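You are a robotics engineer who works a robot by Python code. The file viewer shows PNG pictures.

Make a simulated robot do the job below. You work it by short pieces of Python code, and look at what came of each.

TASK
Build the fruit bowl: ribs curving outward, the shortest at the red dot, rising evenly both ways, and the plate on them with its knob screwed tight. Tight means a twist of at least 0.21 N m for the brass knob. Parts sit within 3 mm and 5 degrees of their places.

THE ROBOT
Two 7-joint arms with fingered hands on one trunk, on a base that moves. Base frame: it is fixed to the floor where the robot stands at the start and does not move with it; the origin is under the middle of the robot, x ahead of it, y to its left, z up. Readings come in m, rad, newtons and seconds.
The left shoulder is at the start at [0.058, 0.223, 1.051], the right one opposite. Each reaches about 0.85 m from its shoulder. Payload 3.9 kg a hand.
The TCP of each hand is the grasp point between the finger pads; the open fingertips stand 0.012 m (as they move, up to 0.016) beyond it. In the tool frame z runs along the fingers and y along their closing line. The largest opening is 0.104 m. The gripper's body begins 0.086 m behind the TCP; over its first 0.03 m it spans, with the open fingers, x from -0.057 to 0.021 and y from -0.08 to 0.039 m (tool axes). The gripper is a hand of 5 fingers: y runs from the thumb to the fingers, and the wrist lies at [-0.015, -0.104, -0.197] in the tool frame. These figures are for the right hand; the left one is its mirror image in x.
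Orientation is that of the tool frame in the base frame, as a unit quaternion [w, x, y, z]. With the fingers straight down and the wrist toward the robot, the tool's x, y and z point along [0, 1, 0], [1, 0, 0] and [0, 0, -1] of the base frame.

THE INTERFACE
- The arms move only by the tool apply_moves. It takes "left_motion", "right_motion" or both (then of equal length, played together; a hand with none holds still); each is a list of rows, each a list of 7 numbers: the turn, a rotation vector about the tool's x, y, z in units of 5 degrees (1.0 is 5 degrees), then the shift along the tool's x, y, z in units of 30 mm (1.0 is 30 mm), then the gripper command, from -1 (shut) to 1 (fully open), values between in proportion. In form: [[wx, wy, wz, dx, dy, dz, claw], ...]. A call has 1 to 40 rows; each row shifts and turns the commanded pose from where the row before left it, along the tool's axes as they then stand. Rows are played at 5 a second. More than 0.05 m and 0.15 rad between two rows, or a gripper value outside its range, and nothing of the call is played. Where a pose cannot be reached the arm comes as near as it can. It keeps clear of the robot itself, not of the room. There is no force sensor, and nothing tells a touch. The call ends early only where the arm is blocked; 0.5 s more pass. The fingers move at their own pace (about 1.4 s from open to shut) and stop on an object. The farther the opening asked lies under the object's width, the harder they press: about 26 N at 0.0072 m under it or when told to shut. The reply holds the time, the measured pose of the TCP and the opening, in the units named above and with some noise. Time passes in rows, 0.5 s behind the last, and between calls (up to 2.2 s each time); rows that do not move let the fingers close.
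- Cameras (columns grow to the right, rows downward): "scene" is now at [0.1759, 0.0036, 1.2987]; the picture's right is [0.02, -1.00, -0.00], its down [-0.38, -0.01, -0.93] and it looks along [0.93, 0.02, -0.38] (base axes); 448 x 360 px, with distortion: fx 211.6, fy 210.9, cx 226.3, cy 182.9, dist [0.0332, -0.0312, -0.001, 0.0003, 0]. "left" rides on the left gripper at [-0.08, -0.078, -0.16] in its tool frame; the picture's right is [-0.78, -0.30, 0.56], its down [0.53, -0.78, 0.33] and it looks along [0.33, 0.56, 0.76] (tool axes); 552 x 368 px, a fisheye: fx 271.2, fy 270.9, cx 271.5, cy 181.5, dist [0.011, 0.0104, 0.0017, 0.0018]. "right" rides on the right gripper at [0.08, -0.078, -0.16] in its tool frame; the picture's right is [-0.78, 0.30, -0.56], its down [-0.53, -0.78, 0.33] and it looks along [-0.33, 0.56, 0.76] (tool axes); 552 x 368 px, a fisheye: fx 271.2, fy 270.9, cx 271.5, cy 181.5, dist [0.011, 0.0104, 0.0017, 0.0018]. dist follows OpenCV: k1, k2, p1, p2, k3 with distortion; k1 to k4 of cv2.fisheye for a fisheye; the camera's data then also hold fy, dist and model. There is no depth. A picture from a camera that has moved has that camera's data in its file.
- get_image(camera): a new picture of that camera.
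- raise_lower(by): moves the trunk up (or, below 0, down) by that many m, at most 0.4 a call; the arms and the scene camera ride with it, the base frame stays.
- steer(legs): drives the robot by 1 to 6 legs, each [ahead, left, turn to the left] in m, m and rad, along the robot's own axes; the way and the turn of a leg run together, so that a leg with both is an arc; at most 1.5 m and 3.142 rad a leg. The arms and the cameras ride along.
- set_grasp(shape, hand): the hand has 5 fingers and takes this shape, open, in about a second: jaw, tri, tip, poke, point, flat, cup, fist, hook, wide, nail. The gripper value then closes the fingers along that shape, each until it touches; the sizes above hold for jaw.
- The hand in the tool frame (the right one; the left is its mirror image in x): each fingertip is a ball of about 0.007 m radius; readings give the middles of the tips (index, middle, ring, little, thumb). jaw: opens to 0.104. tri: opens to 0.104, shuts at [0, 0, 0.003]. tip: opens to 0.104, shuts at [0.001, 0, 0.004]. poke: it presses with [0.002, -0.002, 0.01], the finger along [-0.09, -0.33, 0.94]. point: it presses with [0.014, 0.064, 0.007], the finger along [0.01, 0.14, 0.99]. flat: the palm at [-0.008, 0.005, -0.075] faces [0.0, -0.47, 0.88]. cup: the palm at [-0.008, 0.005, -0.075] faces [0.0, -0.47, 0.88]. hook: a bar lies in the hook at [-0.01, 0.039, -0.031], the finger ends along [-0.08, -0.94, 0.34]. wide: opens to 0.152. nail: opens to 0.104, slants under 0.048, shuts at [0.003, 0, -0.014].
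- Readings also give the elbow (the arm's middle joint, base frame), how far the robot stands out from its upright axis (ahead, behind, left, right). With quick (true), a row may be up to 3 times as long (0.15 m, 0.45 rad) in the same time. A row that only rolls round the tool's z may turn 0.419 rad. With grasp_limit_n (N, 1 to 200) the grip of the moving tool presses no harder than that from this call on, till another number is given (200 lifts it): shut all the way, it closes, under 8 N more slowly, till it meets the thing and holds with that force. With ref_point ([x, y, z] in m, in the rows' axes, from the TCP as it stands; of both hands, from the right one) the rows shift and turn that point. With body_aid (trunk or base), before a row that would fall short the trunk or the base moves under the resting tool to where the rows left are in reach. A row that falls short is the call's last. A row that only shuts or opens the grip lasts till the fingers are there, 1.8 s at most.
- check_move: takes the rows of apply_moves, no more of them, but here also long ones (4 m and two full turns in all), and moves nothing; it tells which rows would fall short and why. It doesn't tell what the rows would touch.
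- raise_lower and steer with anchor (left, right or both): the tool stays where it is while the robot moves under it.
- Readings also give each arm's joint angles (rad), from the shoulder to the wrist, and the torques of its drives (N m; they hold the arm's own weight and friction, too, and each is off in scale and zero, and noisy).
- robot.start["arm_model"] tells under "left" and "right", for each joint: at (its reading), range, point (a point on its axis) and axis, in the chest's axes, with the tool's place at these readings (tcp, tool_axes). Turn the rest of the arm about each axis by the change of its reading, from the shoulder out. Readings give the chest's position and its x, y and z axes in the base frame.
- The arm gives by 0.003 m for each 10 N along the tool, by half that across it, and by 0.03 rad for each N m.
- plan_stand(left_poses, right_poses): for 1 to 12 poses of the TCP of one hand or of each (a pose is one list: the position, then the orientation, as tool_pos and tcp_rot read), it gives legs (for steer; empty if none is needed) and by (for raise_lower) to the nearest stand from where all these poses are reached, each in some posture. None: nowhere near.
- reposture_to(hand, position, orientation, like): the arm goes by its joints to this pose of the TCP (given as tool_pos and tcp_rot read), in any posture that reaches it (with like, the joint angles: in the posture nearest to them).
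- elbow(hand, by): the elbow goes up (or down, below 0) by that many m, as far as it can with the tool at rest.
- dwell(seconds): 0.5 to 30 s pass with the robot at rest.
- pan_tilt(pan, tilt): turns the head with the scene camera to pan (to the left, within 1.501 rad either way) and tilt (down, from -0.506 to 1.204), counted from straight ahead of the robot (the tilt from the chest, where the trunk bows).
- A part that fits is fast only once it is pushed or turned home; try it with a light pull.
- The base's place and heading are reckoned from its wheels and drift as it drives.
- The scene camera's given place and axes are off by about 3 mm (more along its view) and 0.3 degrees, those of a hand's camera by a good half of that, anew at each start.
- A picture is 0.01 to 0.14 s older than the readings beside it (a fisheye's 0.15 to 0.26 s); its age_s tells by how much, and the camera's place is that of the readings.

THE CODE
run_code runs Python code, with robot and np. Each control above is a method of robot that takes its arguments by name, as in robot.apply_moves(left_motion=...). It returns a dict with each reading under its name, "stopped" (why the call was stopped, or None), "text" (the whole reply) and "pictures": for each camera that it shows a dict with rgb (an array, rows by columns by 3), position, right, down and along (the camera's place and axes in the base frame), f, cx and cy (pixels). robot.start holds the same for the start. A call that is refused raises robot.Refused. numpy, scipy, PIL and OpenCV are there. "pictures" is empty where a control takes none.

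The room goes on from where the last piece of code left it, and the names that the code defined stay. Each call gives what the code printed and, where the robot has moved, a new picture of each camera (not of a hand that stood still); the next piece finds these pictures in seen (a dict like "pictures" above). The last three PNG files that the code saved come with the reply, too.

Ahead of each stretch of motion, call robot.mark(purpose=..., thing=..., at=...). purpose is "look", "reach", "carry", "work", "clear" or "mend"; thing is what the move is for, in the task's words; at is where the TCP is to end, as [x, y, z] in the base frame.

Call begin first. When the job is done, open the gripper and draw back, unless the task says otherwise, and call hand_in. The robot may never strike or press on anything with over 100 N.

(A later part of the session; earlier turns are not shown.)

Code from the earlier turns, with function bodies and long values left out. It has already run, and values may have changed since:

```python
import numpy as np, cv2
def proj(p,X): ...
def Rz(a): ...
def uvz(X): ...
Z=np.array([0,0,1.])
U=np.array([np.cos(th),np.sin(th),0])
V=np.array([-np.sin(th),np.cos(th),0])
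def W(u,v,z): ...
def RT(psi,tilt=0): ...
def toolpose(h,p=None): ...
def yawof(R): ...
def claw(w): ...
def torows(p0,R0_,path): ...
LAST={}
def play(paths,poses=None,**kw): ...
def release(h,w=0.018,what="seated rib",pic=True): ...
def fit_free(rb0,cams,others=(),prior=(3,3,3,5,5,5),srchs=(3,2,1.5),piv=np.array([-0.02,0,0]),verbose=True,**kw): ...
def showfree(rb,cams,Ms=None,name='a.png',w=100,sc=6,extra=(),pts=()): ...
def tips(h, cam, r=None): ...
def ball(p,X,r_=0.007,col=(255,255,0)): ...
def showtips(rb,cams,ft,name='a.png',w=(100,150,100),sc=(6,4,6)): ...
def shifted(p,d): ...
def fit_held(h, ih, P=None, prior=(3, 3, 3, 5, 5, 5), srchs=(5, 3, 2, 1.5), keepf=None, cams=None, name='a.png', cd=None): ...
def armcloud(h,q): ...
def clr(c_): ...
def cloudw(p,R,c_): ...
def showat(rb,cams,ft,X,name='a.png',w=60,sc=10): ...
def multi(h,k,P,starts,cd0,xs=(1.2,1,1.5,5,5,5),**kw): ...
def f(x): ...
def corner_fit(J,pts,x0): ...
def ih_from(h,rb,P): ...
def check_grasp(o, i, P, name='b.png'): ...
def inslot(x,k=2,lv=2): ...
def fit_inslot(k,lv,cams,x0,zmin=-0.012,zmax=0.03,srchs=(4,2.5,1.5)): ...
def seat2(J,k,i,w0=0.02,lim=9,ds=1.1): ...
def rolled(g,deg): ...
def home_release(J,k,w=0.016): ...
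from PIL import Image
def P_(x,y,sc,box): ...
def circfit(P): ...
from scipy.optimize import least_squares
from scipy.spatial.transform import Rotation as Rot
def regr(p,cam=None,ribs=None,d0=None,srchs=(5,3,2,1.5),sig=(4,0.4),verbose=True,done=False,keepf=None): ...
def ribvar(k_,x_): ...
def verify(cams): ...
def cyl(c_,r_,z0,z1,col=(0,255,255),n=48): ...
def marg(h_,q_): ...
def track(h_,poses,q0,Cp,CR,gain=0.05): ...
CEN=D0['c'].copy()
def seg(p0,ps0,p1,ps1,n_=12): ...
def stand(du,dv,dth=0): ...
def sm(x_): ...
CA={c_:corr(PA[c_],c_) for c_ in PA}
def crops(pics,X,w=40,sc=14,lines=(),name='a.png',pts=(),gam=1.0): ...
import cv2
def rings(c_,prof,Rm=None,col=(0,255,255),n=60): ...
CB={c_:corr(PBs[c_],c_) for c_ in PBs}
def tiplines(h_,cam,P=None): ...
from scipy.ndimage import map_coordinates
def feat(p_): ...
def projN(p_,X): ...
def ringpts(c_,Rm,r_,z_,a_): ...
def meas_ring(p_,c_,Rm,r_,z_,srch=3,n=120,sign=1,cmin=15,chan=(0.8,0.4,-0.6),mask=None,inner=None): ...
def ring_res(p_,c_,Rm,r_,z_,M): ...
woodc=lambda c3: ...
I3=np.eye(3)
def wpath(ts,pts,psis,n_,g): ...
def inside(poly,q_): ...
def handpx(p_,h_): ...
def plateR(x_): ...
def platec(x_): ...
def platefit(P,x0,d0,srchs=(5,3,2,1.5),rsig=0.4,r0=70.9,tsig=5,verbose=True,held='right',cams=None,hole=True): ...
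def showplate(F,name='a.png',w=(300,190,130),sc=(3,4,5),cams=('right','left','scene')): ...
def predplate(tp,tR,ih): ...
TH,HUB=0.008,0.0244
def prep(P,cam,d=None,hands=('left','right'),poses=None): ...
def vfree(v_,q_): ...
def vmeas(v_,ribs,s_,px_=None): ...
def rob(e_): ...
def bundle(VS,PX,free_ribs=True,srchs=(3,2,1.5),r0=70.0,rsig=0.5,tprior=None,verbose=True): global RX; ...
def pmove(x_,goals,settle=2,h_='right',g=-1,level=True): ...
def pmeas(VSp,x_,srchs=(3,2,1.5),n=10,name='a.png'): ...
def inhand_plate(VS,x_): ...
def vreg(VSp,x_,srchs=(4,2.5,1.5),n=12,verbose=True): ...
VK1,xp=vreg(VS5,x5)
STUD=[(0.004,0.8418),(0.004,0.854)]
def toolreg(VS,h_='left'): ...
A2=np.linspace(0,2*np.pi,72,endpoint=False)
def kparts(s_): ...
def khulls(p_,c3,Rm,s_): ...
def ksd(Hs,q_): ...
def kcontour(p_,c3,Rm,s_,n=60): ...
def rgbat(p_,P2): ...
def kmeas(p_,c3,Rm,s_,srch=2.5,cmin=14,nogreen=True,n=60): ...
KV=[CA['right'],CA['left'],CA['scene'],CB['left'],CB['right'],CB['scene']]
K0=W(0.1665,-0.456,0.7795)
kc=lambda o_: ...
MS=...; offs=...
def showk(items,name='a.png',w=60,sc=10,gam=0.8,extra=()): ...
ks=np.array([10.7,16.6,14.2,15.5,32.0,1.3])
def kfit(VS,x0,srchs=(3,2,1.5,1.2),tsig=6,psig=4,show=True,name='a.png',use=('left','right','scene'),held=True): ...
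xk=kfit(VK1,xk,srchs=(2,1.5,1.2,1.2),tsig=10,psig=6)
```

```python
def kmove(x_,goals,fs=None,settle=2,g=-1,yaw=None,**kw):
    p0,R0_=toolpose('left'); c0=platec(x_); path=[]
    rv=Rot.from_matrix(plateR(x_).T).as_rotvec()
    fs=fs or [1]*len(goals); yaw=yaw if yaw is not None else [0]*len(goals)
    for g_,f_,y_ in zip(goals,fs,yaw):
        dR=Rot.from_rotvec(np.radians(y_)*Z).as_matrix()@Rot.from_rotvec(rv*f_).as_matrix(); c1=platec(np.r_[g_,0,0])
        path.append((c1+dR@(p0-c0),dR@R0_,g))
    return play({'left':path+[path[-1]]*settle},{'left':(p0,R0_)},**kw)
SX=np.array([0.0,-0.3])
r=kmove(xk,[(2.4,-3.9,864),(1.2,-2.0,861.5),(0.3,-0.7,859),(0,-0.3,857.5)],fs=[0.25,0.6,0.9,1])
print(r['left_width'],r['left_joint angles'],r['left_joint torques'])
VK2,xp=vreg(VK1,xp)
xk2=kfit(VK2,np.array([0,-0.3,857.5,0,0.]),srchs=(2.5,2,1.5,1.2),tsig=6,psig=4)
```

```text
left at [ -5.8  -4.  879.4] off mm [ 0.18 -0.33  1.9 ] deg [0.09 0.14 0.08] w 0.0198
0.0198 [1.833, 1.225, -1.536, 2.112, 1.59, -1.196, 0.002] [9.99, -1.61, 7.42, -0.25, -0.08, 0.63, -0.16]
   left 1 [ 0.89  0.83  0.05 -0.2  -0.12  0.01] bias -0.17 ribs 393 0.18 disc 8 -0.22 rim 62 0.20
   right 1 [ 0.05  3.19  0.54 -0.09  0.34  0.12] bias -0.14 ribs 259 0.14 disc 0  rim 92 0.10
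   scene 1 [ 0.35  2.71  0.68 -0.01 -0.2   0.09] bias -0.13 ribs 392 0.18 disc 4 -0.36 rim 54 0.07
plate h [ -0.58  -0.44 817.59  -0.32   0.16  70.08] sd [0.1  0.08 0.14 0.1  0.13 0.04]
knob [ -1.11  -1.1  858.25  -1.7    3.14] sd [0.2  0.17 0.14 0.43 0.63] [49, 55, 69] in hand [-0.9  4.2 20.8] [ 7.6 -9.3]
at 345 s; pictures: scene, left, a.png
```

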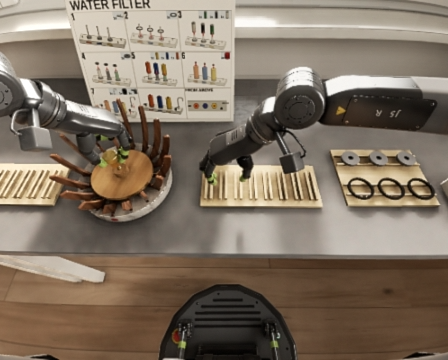

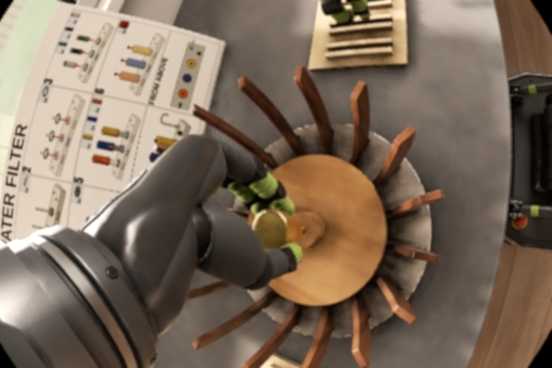

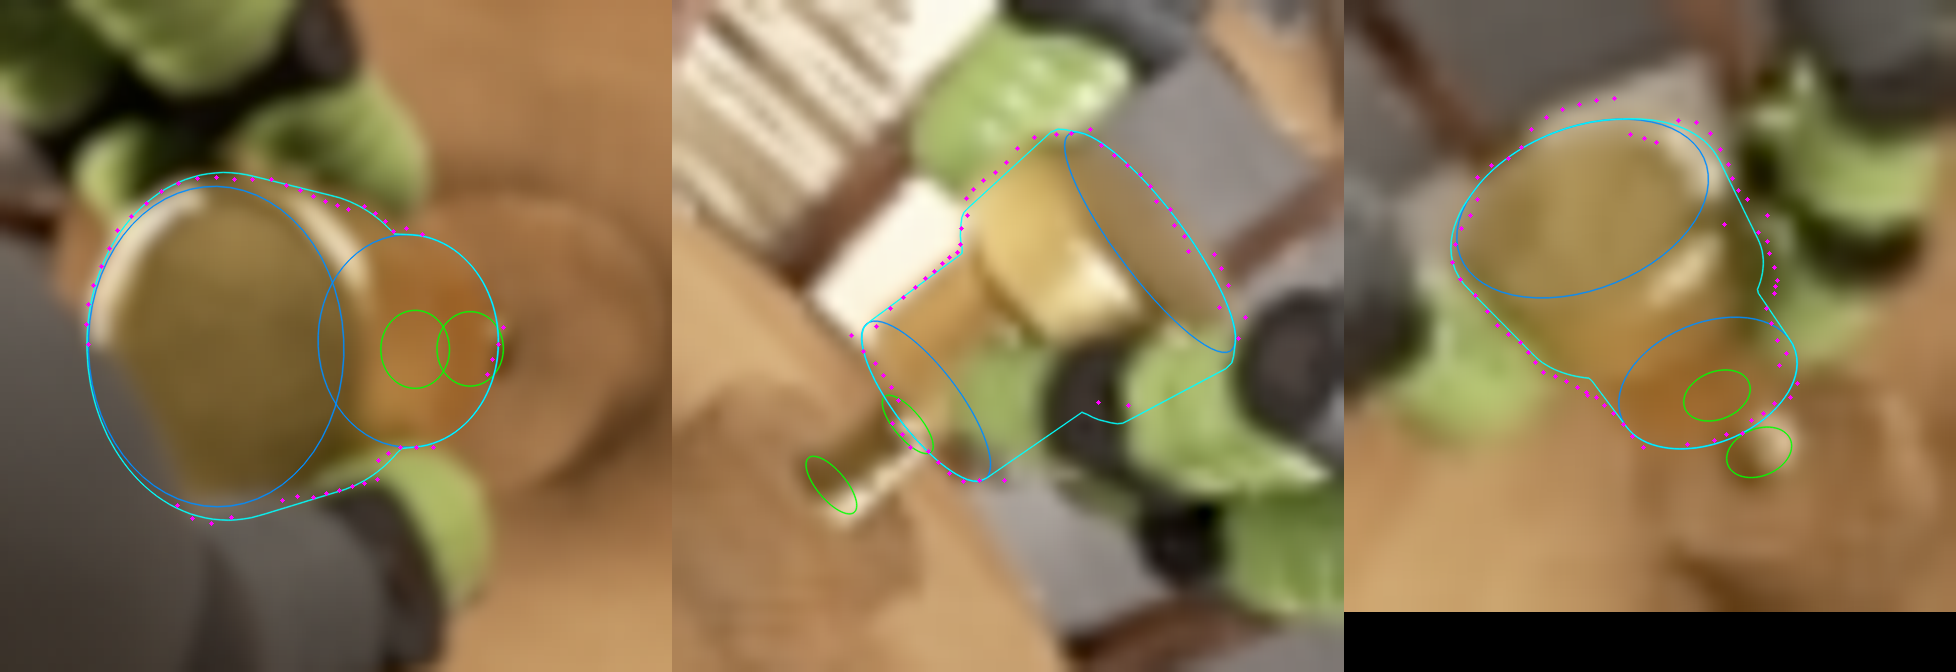

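```python
def ih2x(VS,ih):
    tp,tR=toolreg(VS); c3=tp+tR@(ih[:3]/1000); ax=np.radians(ih[3:5]); n3=tR@np.r_[ax,-np.sqrt(1-ax@ax)]
    rv=np.cross(Z,n3); rv=rv/np.linalg.norm(rv)*np.arccos(n3@Z); d_=c3-CEN
    return np.array([d_@U*1e3,d_@V*1e3,c3[2]*1e3,np.degrees(rv@U),np.degrees(rv@V)])
ih=np.array([-0.3,4.15,20.6,6,-9.6]); ks0=np.array([10.8,17,15,15.6,32,1.5]); ks=ks0.copy()
for sr in (2,1.5,1.2):
    MS=[kmeas(p_,kc(o_),I3,ks,sr) for p_,o_ in zip(KV,offs)]
    MI=[[kmeas(v_['c'],platec(ih2x(VS,ih)),plateR(ih2x(VS,ih)),ks,sr,n=72,cmin=12) for v_ in VS] for VS in (VK1,VK2)]
    def fun(y_):
        s_=y_[:6]; out=[0.6*rob(ksd(khulls(p_,kc(y_[11+2*i_:13+2*i_]),I3,s_),M)/0.3) for i_,(p_,M) in enumerate(zip(KV,MS))]
        for VS,Ms in zip((VK1,VK2),MI):
            x_=ih2x(VS,y_[6:11])
            out+=[rob(ksd(khulls(v_['c'],platec(x_),plateR(x_),s_),M)/0.35)*(0.6 if v_['cam']=='scene' else 1) for v_,M in zip(VS,Ms)]
        return np.r_[np.concatenate(out),(s_-ks0)/[2,3,2,2,3,0.7]]
    y_=least_squares(fun,np.r_[ks,ih,offs.ravel()],max_nfev=15).x; ks=y_[:6]; ih=y_[6:11]; offs=y_[11:].reshape(-1,2)
print(ks.round(2),ih.round(2)); xk2=ih2x(VK2,ih); print(xk2.round(2))
showk([(v_['c'],platec(xk2),plateR(xk2),M) for v_,M in zip(VK2,MI[1])],w=(84,56,34),sc=(8,12,18),extra=rings(np.r_[CEN[:2],0],STUD,col=(0,255,0)))
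```

```text
[10.83 17.88 14.27 15.61 30.57  0.  ] [  0.17   4.25  20.45   4.53 -10.43]
[ -0.27  -0.48 858.69  -0.5    0.07]
at 345 s; pictures: a.png
```

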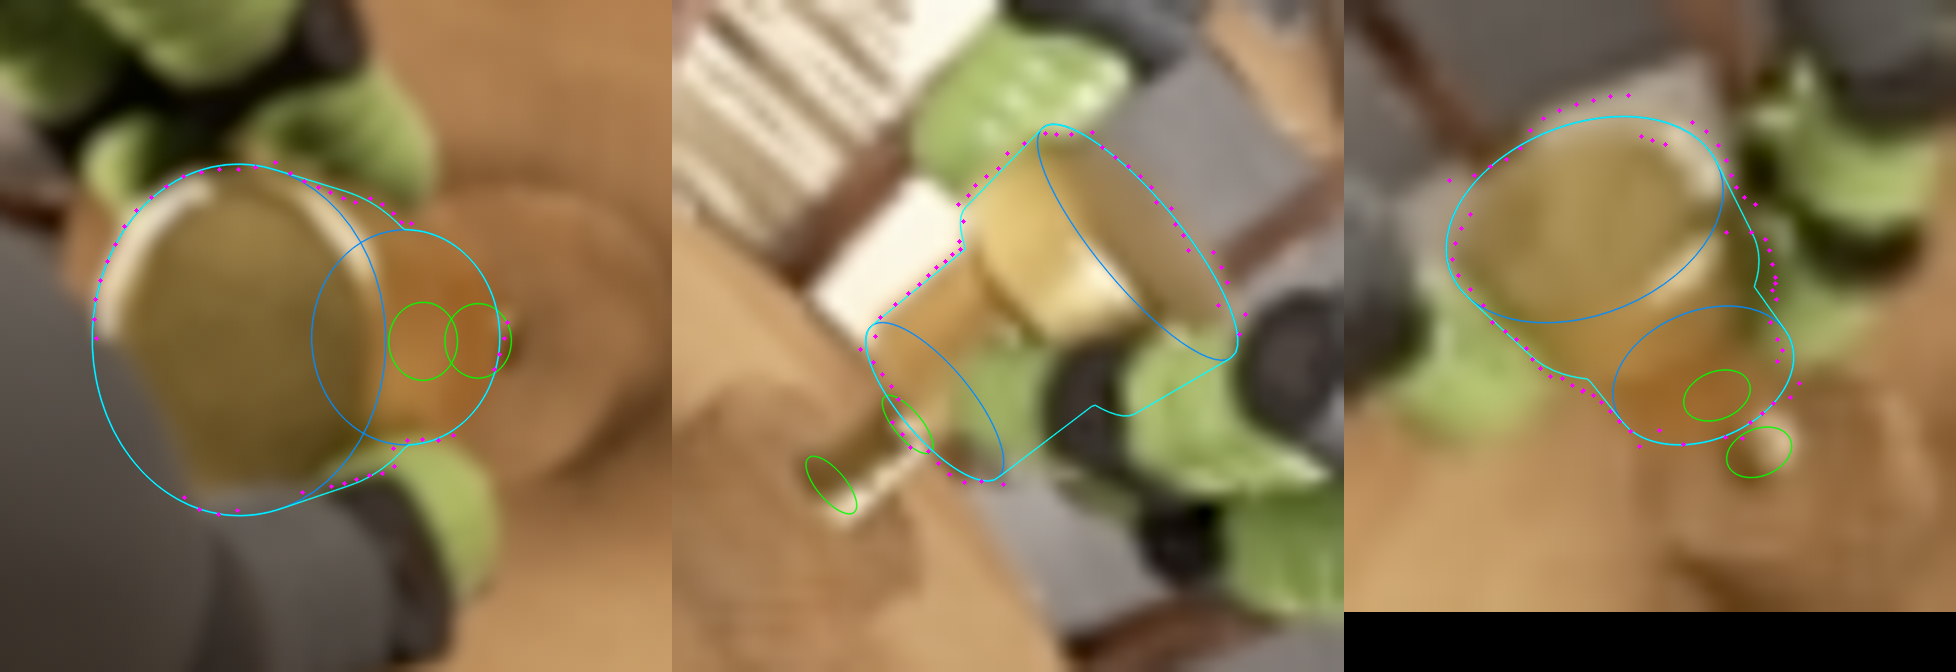

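```python
r=kmove(xk2,[(0,-0.3,856),(0,-0.3,853.3),(0,-0.3,851.3)])
print(r['left_width'],r['left_joint angles'],r['left_joint torques'],r['left_fingertips'])
VK3,xp=vreg(VK2,xp,verbose=False)
print('predicted',ih2x(VK3,ih).round(2))
xk3=kfit(VK3,ih2x(VK3,ih),srchs=(2.5,2,1.5,1.2),tsig=3,psig=3)
```

```text
left at [ -6.5  -3.5 872. ] off mm [-0.95  0.44 -0.04] deg [-0.12 -0.49 -0.04] w 0.0198
0.0198 [1.817, 1.23, -1.543, 2.124, 1.56, -1.18, 0.007] [10.06, -1.38, 7.25, -0.07, -0.06, 0.42, -0.14] [[-0.0103, 0.0152, 0.004], [0.0087, 0.0178, 0.0049], [0.0253, -0.0052, -0.0652], [0.0377, -0.0051, -0.0707], [-0.0012, -0.0195, 0.0026]]
predicted [ -0.91   0.35 851.03  -0.18  -0.5 ]
knob [ -1.6   -0.35 851.48  -1.28   0.41] sd [0.13 0.14 0.13 0.37 0.47] [60, 56, 67] in hand [-0.8  4.3 19.9] [  5.9 -10.7]
at 346 s; pictures: scene, left, a.png
```

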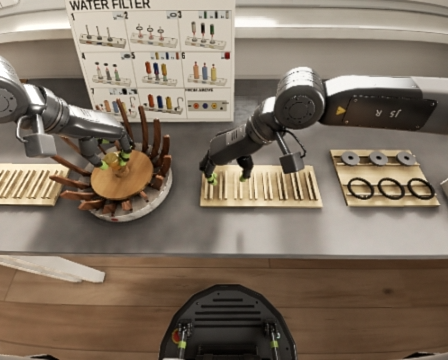

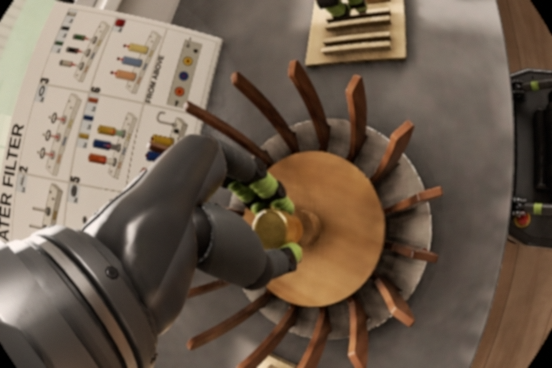

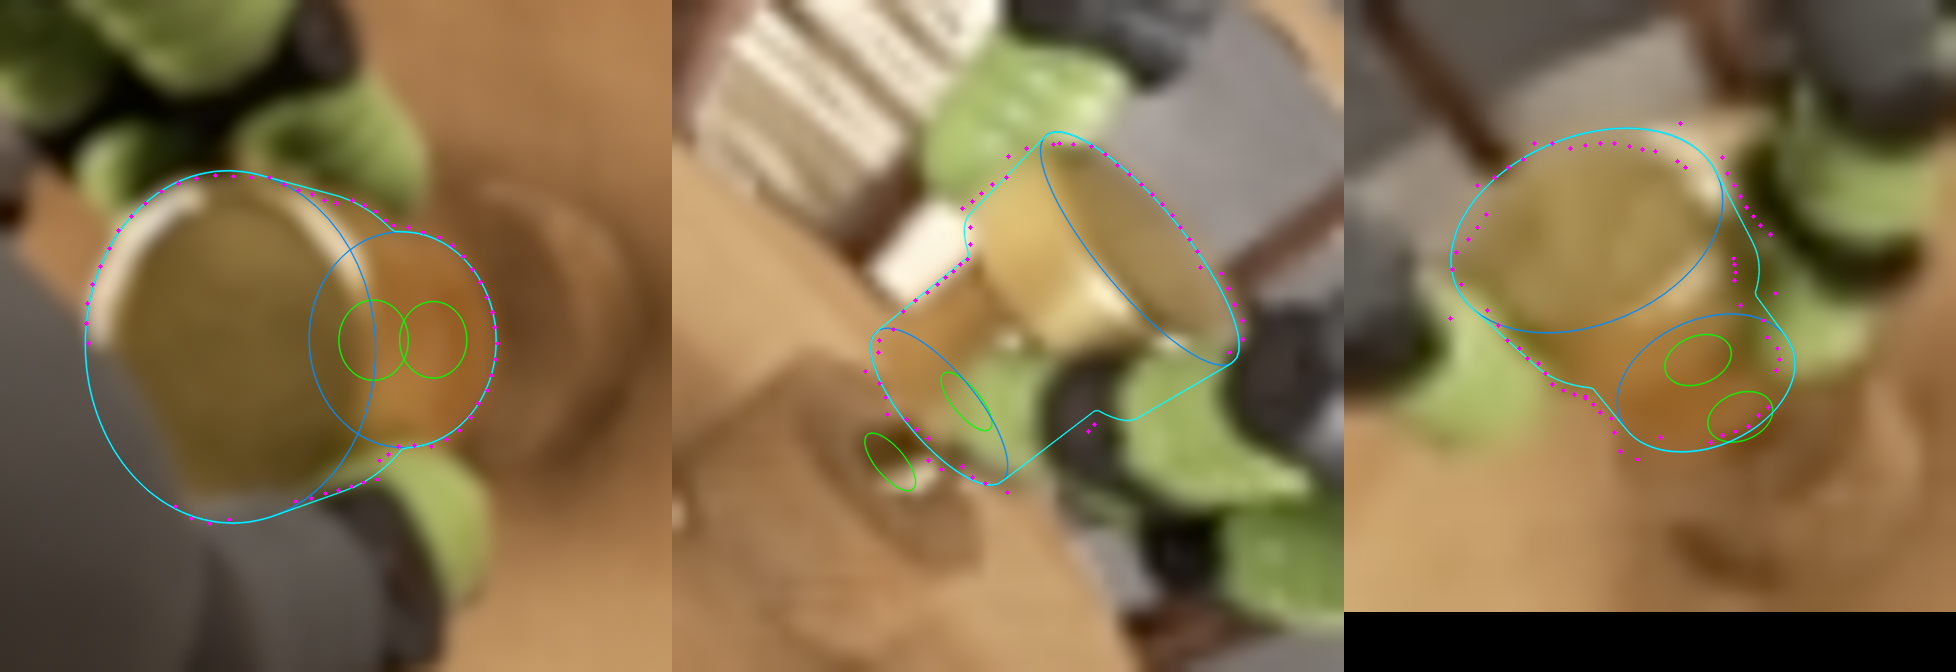

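```python
xm=(xk3+ih2x(VK3,ih))/2
r=kmove(xm,[(-0.2,-0.3,849.2),(-0.2,-0.3,847.3)])
print(r['left_width'],r['left_joint angles'],r['left_joint torques'],r['left_fingertips'])
VK4,xp=vreg(VK3,xp,verbose=False)
print('predicted',ih2x(VK4,ih).round(2))
xk4=kfit(VK4,ih2x(VK4,ih),srchs=(2.5,2,1.5,1.2),tsig=3,psig=3)
```

```text
left at [ -5.2  -3.2 867.2] off mm [ 0.23  0.95 -0.85] deg [0.21 0.14 0.01] w 0.0203
0.0203 [1.812, 1.215, -1.55, 2.121, 1.539, -1.185, 0.017] [10.1, -1.73, 7.8, -0.64, -0.5, 0.88, -0.17] [[-0.0103, 0.0152, 0.004], [0.0087, 0.0178, 0.0049], [0.0253, -0.0052, -0.0652], [0.0377, -0.0051, -0.0707], [-0.0015, -0.0198, 0.0031]]
predicted [  0.7    0.16 846.57   0.95  -0.27]
knob [ -0.78  -0.64 847.14  -1.     1.99] sd [0.14 0.13 0.13 0.35 0.46] [60, 53, 69] in hand [-1.4  3.8 19.8] [  7.5 -10.4]
at 347 s; pictures: scene, left, a.png
```

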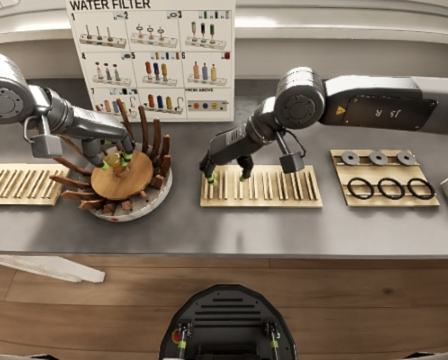

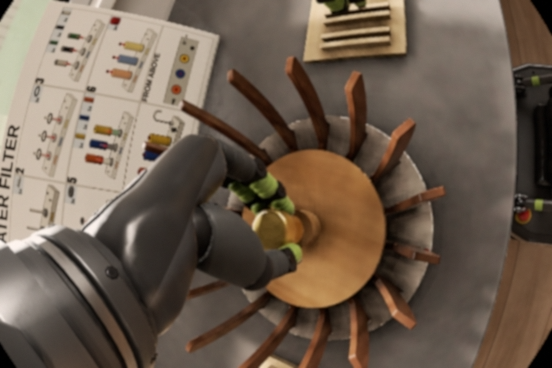

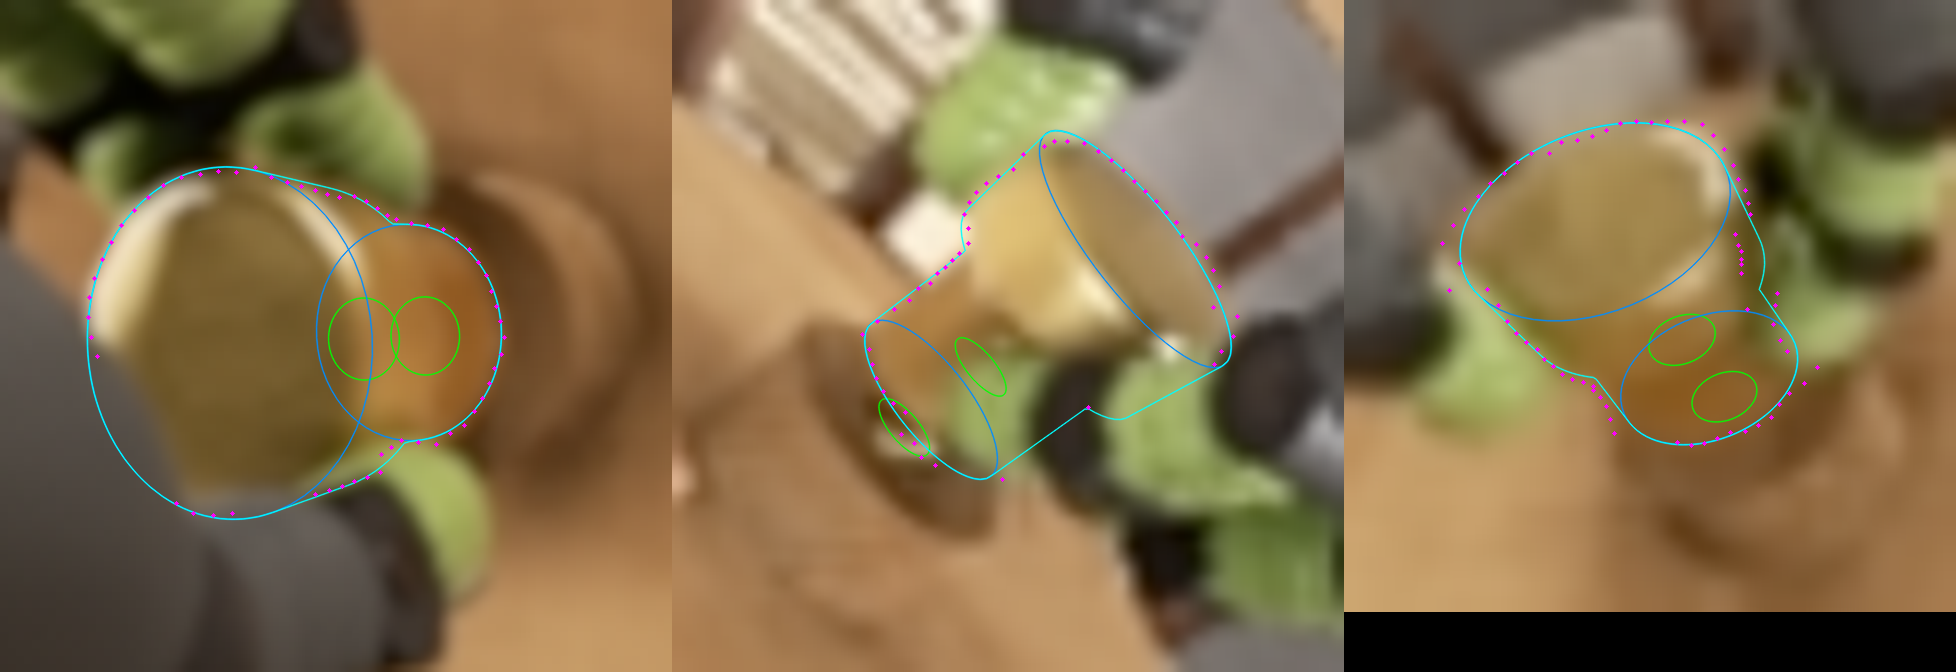

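```python
robot.mark(purpose='work',thing='brass knob: settle it on the thread and grip its head for screwing',at=list(map(float,np.r_[CEN[:2],0.874])))
r=robot.apply_moves(left_motion=[[0,0,0,0,0,0,float(claw(0.052))]]); LAST['r']=r
print(r['left_width'],r['left_joint angles'],r['left_joint torques'],r['left_fingertips'])
VK5,xp=vreg(VK4,xp,verbose=True)
xk5=kfit(VK5,np.array([0,-0.3,845.5,0,0]),srchs=(3,2,1.5,1.2),tsig=2,psig=3)
```

```text
0.052 [1.812, 1.215, -1.55, 2.121, 1.539, -1.185, 0.017] [9.15, -1.81, 6.73, 0.17, -0.19, 0.54, -0.08] [[-0.009, 0.0331, 0.0036], [0.009, 0.0323, 0.0045], [0.0255, -0.0069, -0.0554], [0.0375, -0.0079, -0.0621], [-0.0005, -0.0337, 0.0025]]
   left 1 [ 0.95  0.23  0.44 -0.06 -0.13  0.04] bias -0.18 ribs 384 0.18 disc 9 -0.12 rim 57 0.05
   right 1 [-0.21  2.97  0.86 -0.1   0.26  0.16] bias -0.18 ribs 246 0.17 disc 0  rim 74 0.12
   scene 1 [ 0.34  2.75  0.66  0.03 -0.21  0.12] bias -0.11 ribs 336 0.17 disc 3 -0.67 rim 57 0.06
plate h [ -0.59  -0.47 817.82  -0.23  -0.01  70.07] sd [0.1  0.08 0.14 0.11 0.14 0.04]
knob [ -0.73  -0.97 846.25  -0.65  -0.07] sd [0.14 0.14 0.12 0.34 0.44] [65, 72, 61] in hand [-2.2  3.7 21.4] [  5.8 -11.4]
at 349 s; pictures: scene, left, a.png
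```

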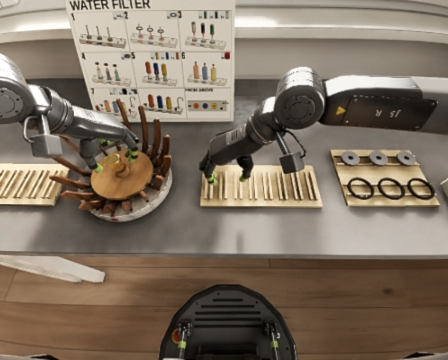

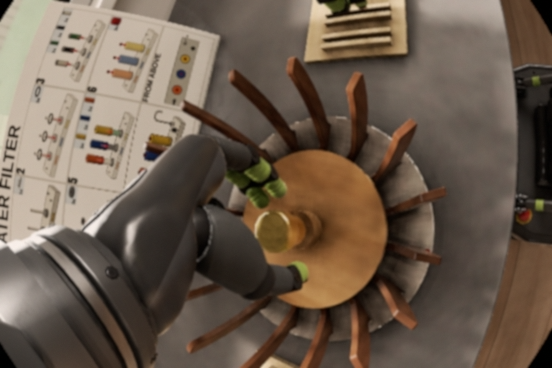

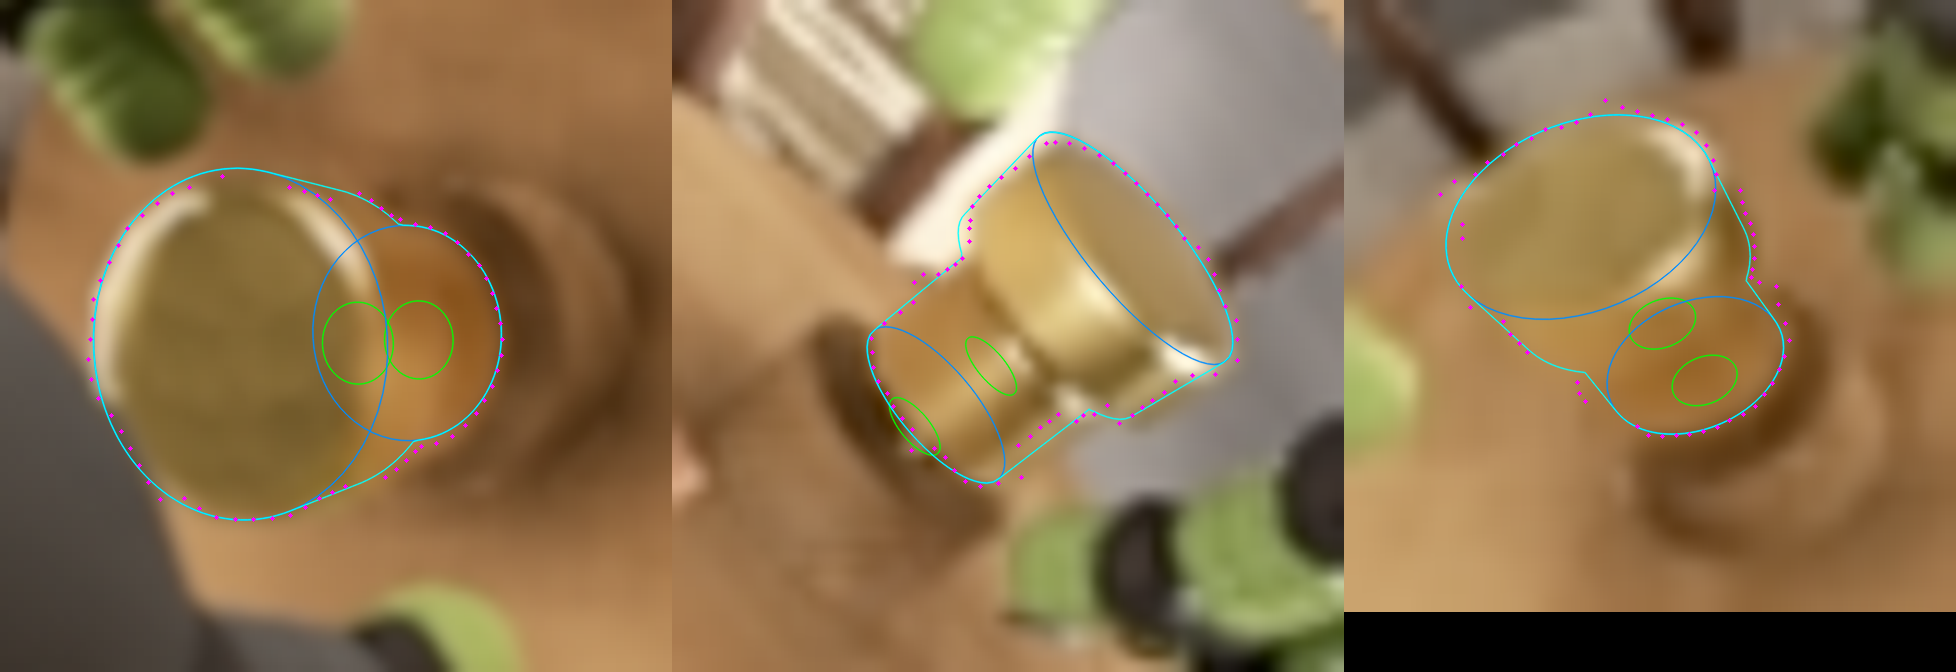

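```python
r=LAST['r']
Cp1=np.array(r['chest position']); CR1=np.array(r['chest axes']).T; qL=np.array(r['left_joint angles'])
p0,R0_=toolpose('left'); tpr,tRr=toolreg(VK5); dreg=tpr-p0; print('reg offset',dreg*1000,yawof(R0_))
AX=platec(np.array([-0.5,-0.6,0,0,0]))
def gpos(zk,d_): return np.r_[AX[:2],zk/1000+0.029]-d_
def rolls(tot,step=16,ramp=(0.45,0.8)):
    """pure roll rows for a change of yaw of tot degrees (positive: anticlockwise from above)"""
    n_=max(int(np.ceil(abs(tot)/step-2*sum(ramp))),0); w_=np.r_[ramp,np.ones(n_),ramp[::-1]]; w_=w_/w_.sum()*tot
    return w_
def rollrows(w_,g): return [[0,0,float(-a_/5),0,0,0,float(g)] for a_ in w_]
pg=gpos(846.25,dreg); ps0=yawof(R0_); rv=Rot.from_matrix(RT(ps0).T@R0_).as_rotvec()
pre=[(p0+(pg-p0)*f_,RT(ps0+a_)@Rot.from_rotvec(rv*(1-f_)).as_matrix(),claw(0.052)) for f_,a_ in [(0.3,3),(0.67,10),(1,17)]]
rows0=[list(map(float,a_)) for a_ in torows(p0,R0_,pre)]
for top in (60,75,90):
    rows=rows0+rollrows(rolls(top-ps0-17,18,(0.7,)),claw(0.052))
    dn=rollrows(rolls(-235-top,17),-1)
    ck=robot.check_move(left_motion=rows+dn); print(top,len(rows),len(dn),np.round(top+np.cumsum(rolls(-235-top,17))),ck['text'][:700])
ps=np.arange(-50,91,10); o=track('left',[(pg,RT(a_)) for a_ in ps],qL,Cp1,CR1)
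for a_,x_ in list(zip(ps,o))[::2]: print(a_,x_[0].round(2),round(x_[2],2),x_[3],uvz(x_[4]).round(2))
ps=np.arange(90,-236,-10); o=track('left',[(pg,RT(a_)) for a_ in ps],o[-1][0],Cp1,CR1)
for a_,x_ in list(zip(ps,o))[16::2]: print(a_,x_[0].round(2),round(x_[2],2),x_[3],uvz(x_[4]).round(2))
```

```text
reg offset [0.8153 0.2928 0.4405] -49.292462005101555
60 9 19 [  52.   39.   22.    5.  -12.  -29.  -45.  -62.  -79.  -96. -113. -130. -147. -163. -180. -197. -214. -227. -235.] every row is in reach
left fingertips at the last pose, as now bent (base frame): [[1.057, 0.281, 0.87], [1.041, 0.275, 0.871], [1.04, 0.231, 0.93], [1.029, 0.226, 0.937], [1.072, 0.215, 0.871]]
75 10 20 [  67.   54.   37.   21.    4.  -13.  -30.  -46.  -63.  -80.  -97. -114. -130. -147. -164. -181. -197. -214. -227. -235.] every row is in reach
left fingertips at the last pose, as now bent (base frame): [[1.057, 0.281, 0.87], [1.041, 0.275, 0.871], [1.04, 0.231, 0.93], [1.029, 0.226, 0.937], [1.072, 0.215, 0.871]]
90 11 21 [  82.   69.   52.   36.   19.    2.  -14.  -31.  -48.  -64.  -81.  -98. -114. -131. -147. -164. -181. -198. -214. -228. -235.] every row is in reach
left fingertips at the last pose, as now bent (base frame): [[1.057, 0.281, 0.87], [1.041, 0.275, 0.871], [1.04, 0.231, 0.93], [1.029, 0.226, 0.937], [1.072, 0.215, 0.871]]
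-50 [ 1.74  1.35 -1.51  2.11  1.69 -0.98 -0.14] 0.41 4 [-0.29  0.28  1.05]
-30 [ 1.76  1.36 -1.52  2.23  1.37 -1.02  0.41] 0.28 4 [-0.3   0.28  1.06]
-10 [ 1.76  1.31 -1.52  2.32  1.12 -1.2   0.92] 0.19 4 [-0.28  0.28  1.06]
10 [ 1.78  1.2  -1.54  2.36  1.   -1.46  1.36] 0.15 4 [-0.25  0.26  1.06]
30 [ 1.86  1.06 -1.63  2.34  1.01 -1.7   1.76] 0.17 4 [-0.21  0.24  1.07]
50 [ 2.05  0.91 -1.86  2.27  1.17 -1.8   2.17] 0.21 6 [-0.18  0.21  1.12]
70 [ 2.23  0.74 -2.08  2.15  1.41 -1.77  2.52] 0.24 6 [-0.16  0.17  1.16]
90 [ 2.3   0.62 -2.2   2.01  1.65 -1.75  2.77] 0.23 7 [-0.15  0.14  1.19]
-70 [ 1.91  1.28 -1.71  1.96  2.   -1.04 -0.65] 0.55 4 [-0.28  0.27  1.07]
-90 [ 1.85  1.19 -1.65  1.82  2.16 -1.23 -1.04] 0.69 4 [-0.25  0.26  1.07]
-110 [ 1.81  1.08 -1.61  1.69  2.24 -1.44 -1.36] 0.57 6 [-0.22  0.24  1.06]
-130 [ 1.82  0.97 -1.63  1.59  2.26 -1.63 -1.64] 0.37 6 [-0.19  0.22  1.07]
-150 [ 1.89  0.86 -1.74  1.52  2.27 -1.77 -1.93] 0.24 6 [-0.16  0.2   1.08]
-170 [ 2.01  0.76 -1.94  1.51  2.28 -1.84 -2.25] 0.17 6 [-0.14  0.18  1.11]
-190 [ 2.12  0.66 -2.09  1.54  2.24 -1.85 -2.56] 0.15 6 [-0.13  0.15  1.14]
-210 [ 2.16  0.61 -2.13  1.62  2.12 -1.87 -2.81] 0.13 6 [-0.13  0.14  1.16]
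-230 [ 2.15  0.61 -2.08  1.73  1.94 -1.91 -3.03] -0.03 7 [-0.13  0.14  1.16]
at 349 s; pictures: scene
```

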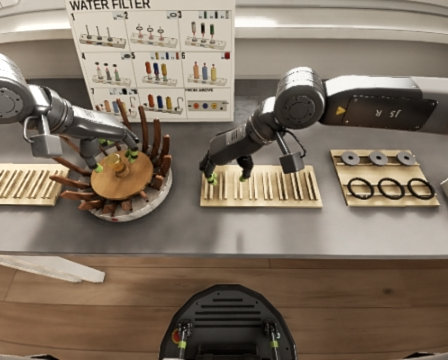

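```python
def go(rows,**kw):
    r=robot.apply_moves(left_motion=rows,**kw); LAST['r']=r
    tp,tR=toolpose('left')
    print('t',r['clock'],'stopped',r['stopped'],'tcp',((uvz(tp)-uvz(np.r_[AX[:2],0]))*1000).round(1),'psi %.1f'%yawof(tR),'tilt',np.degrees([tR[:,2]@U,tR[:,2]@V]).round(2),'w',r['left_width'],'\n  q',r['left_joint angles'],'tau',r['left_joint torques'])
    return r
ZR=lambda g:[0,0,0,0,0,0,float(g)]
GO=float(claw(0.052))
rows=rows0+rollrows(rolls(70-ps0-17,18,(0.7,)),GO)+[ZR(GO)]*2
r=go(rows)
VK6,xp=vreg(VK5,xp,verbose=True)
tpr,tRr=toolreg(VK6); print('tool in bowl frame',((uvz(tpr)-uvz(np.r_[AX[:2],0]))*1000).round(1))
xk6=kfit(VK6,xk5,srchs=(2,1.5,1.2),tsig=1,psig=2)
```

```text
t 352.3 stopped None tcp [ -0.8  -0.8 874.5] psi 70.0 tilt [-0.41  0.19] w 0.052 
  q [1.983, 0.806, -1.772, 2.154, 1.319, -1.991, 2.475] tau [11.55, -1.68, 5.85, -0.14, -0.56, -0.66, -0.17]
   left 1 [-0.27  1.7  -0.38  0.27  0.16  0.15] bias -0.23 ribs 484 0.19 disc 9 -0.30 rim 61 0.15
   right 1 [ 0.61  1.82 -0.33 -0.12  0.27  0.16] bias -0.14 ribs 311 0.12 disc 0  rim 92 0.09
   scene 1 [ 0.3   2.7   0.7   0.05 -0.19  0.09] bias -0.13 ribs 341 0.16 disc 4 0.01 rim 65 0.09
plate h [ -0.36  -0.51 817.59  -0.19   0.1   70.03] sd [0.06 0.1  0.14 0.11 0.12 0.04]
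tool in bowl frame [ -1.2   0.6 874.1]
knob [  0.43  -0.46 843.99  -1.29  -0.08] sd [0.13 0.16 0.16 0.43 0.36] [66, 49, 72] in hand [-2.5  0.2 30.1] [1.3 1.4]
at 352 s; pictures: scene, left, a.png
```

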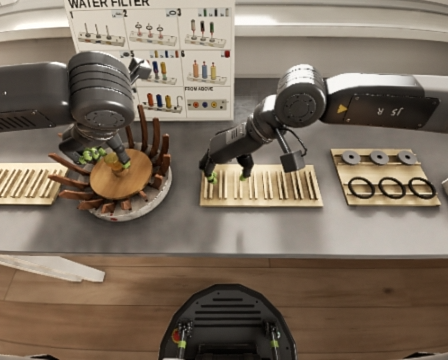

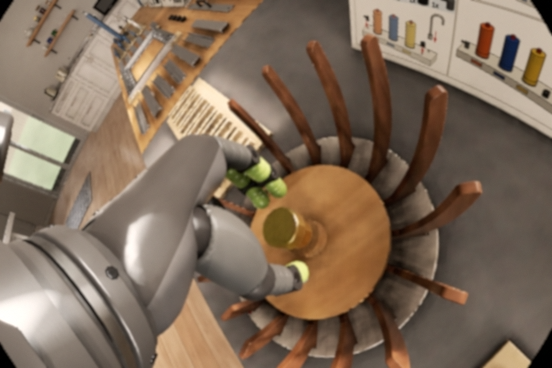

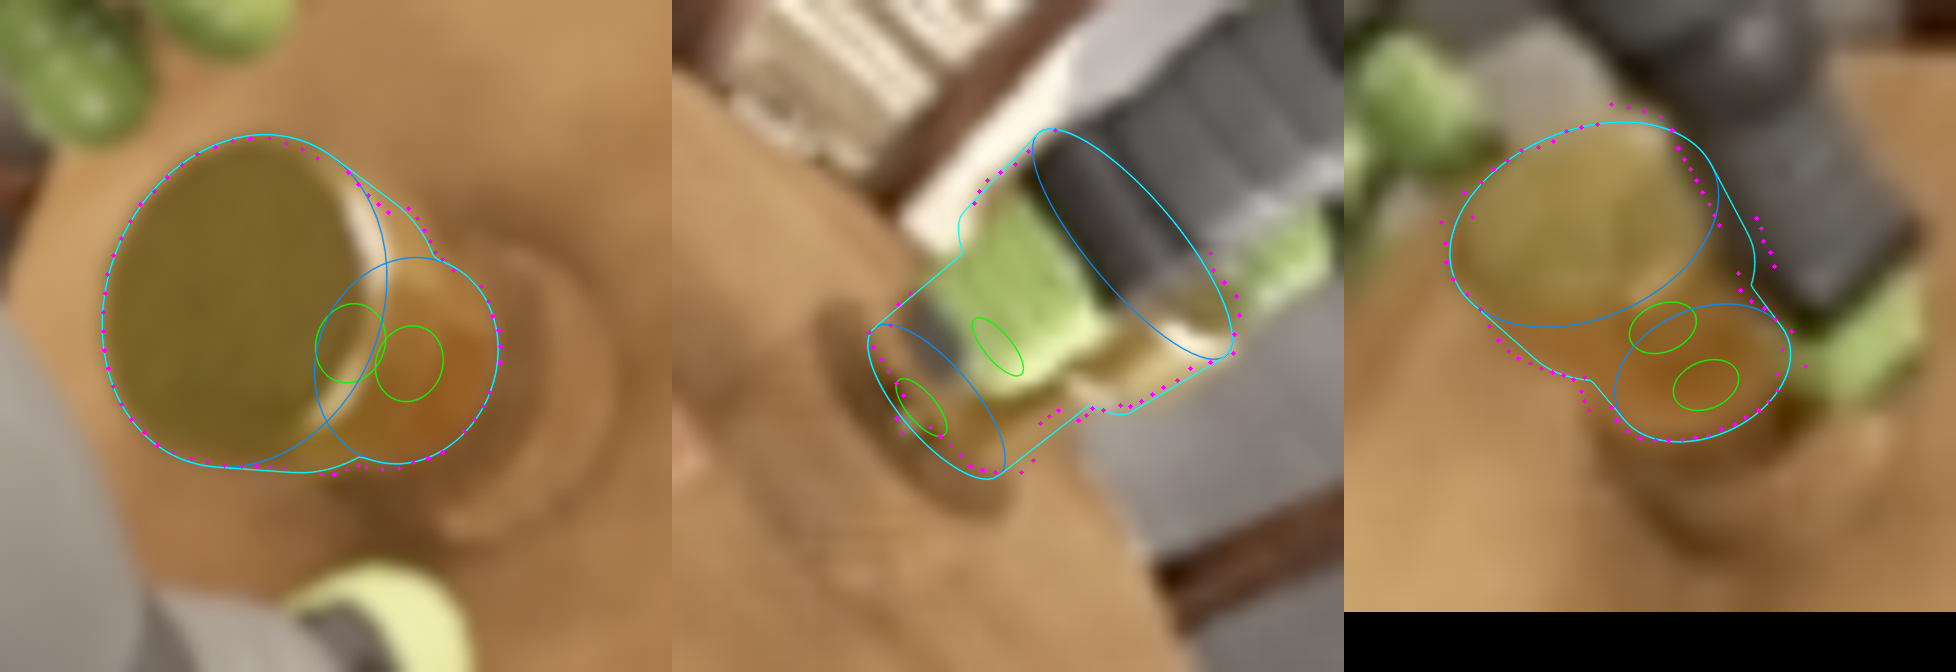

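```python
ls=rings(platec(xk5),[(ks[0]/1e3,0),(ks[3]/1e3,ks[4]/1e3),(ks[2]/1e3,ks[1]/1e3)])+rings(platec(xp),[(0.0165,HUB)],col=(0,255,0))
crops([VK5[1]['c'],VK6[1]['c']],np.r_[CEN[:2],0.855],w=56,sc=16,lines=ls,gam=0.9)
crops([VK5[2]['c'],VK6[2]['c']],np.r_[CEN[:2],0.855],w=36,sc=24,lines=ls,gam=0.9,name='b.png')
crops([VK5[0]['c'],VK6[0]['c']],np.r_[CEN[:2],0.855],w=90,sc=10,lines=ls,gam=0.9,name='c.png')
```

```text
at 352 s; pictures: a.png, b.png, c.png
```

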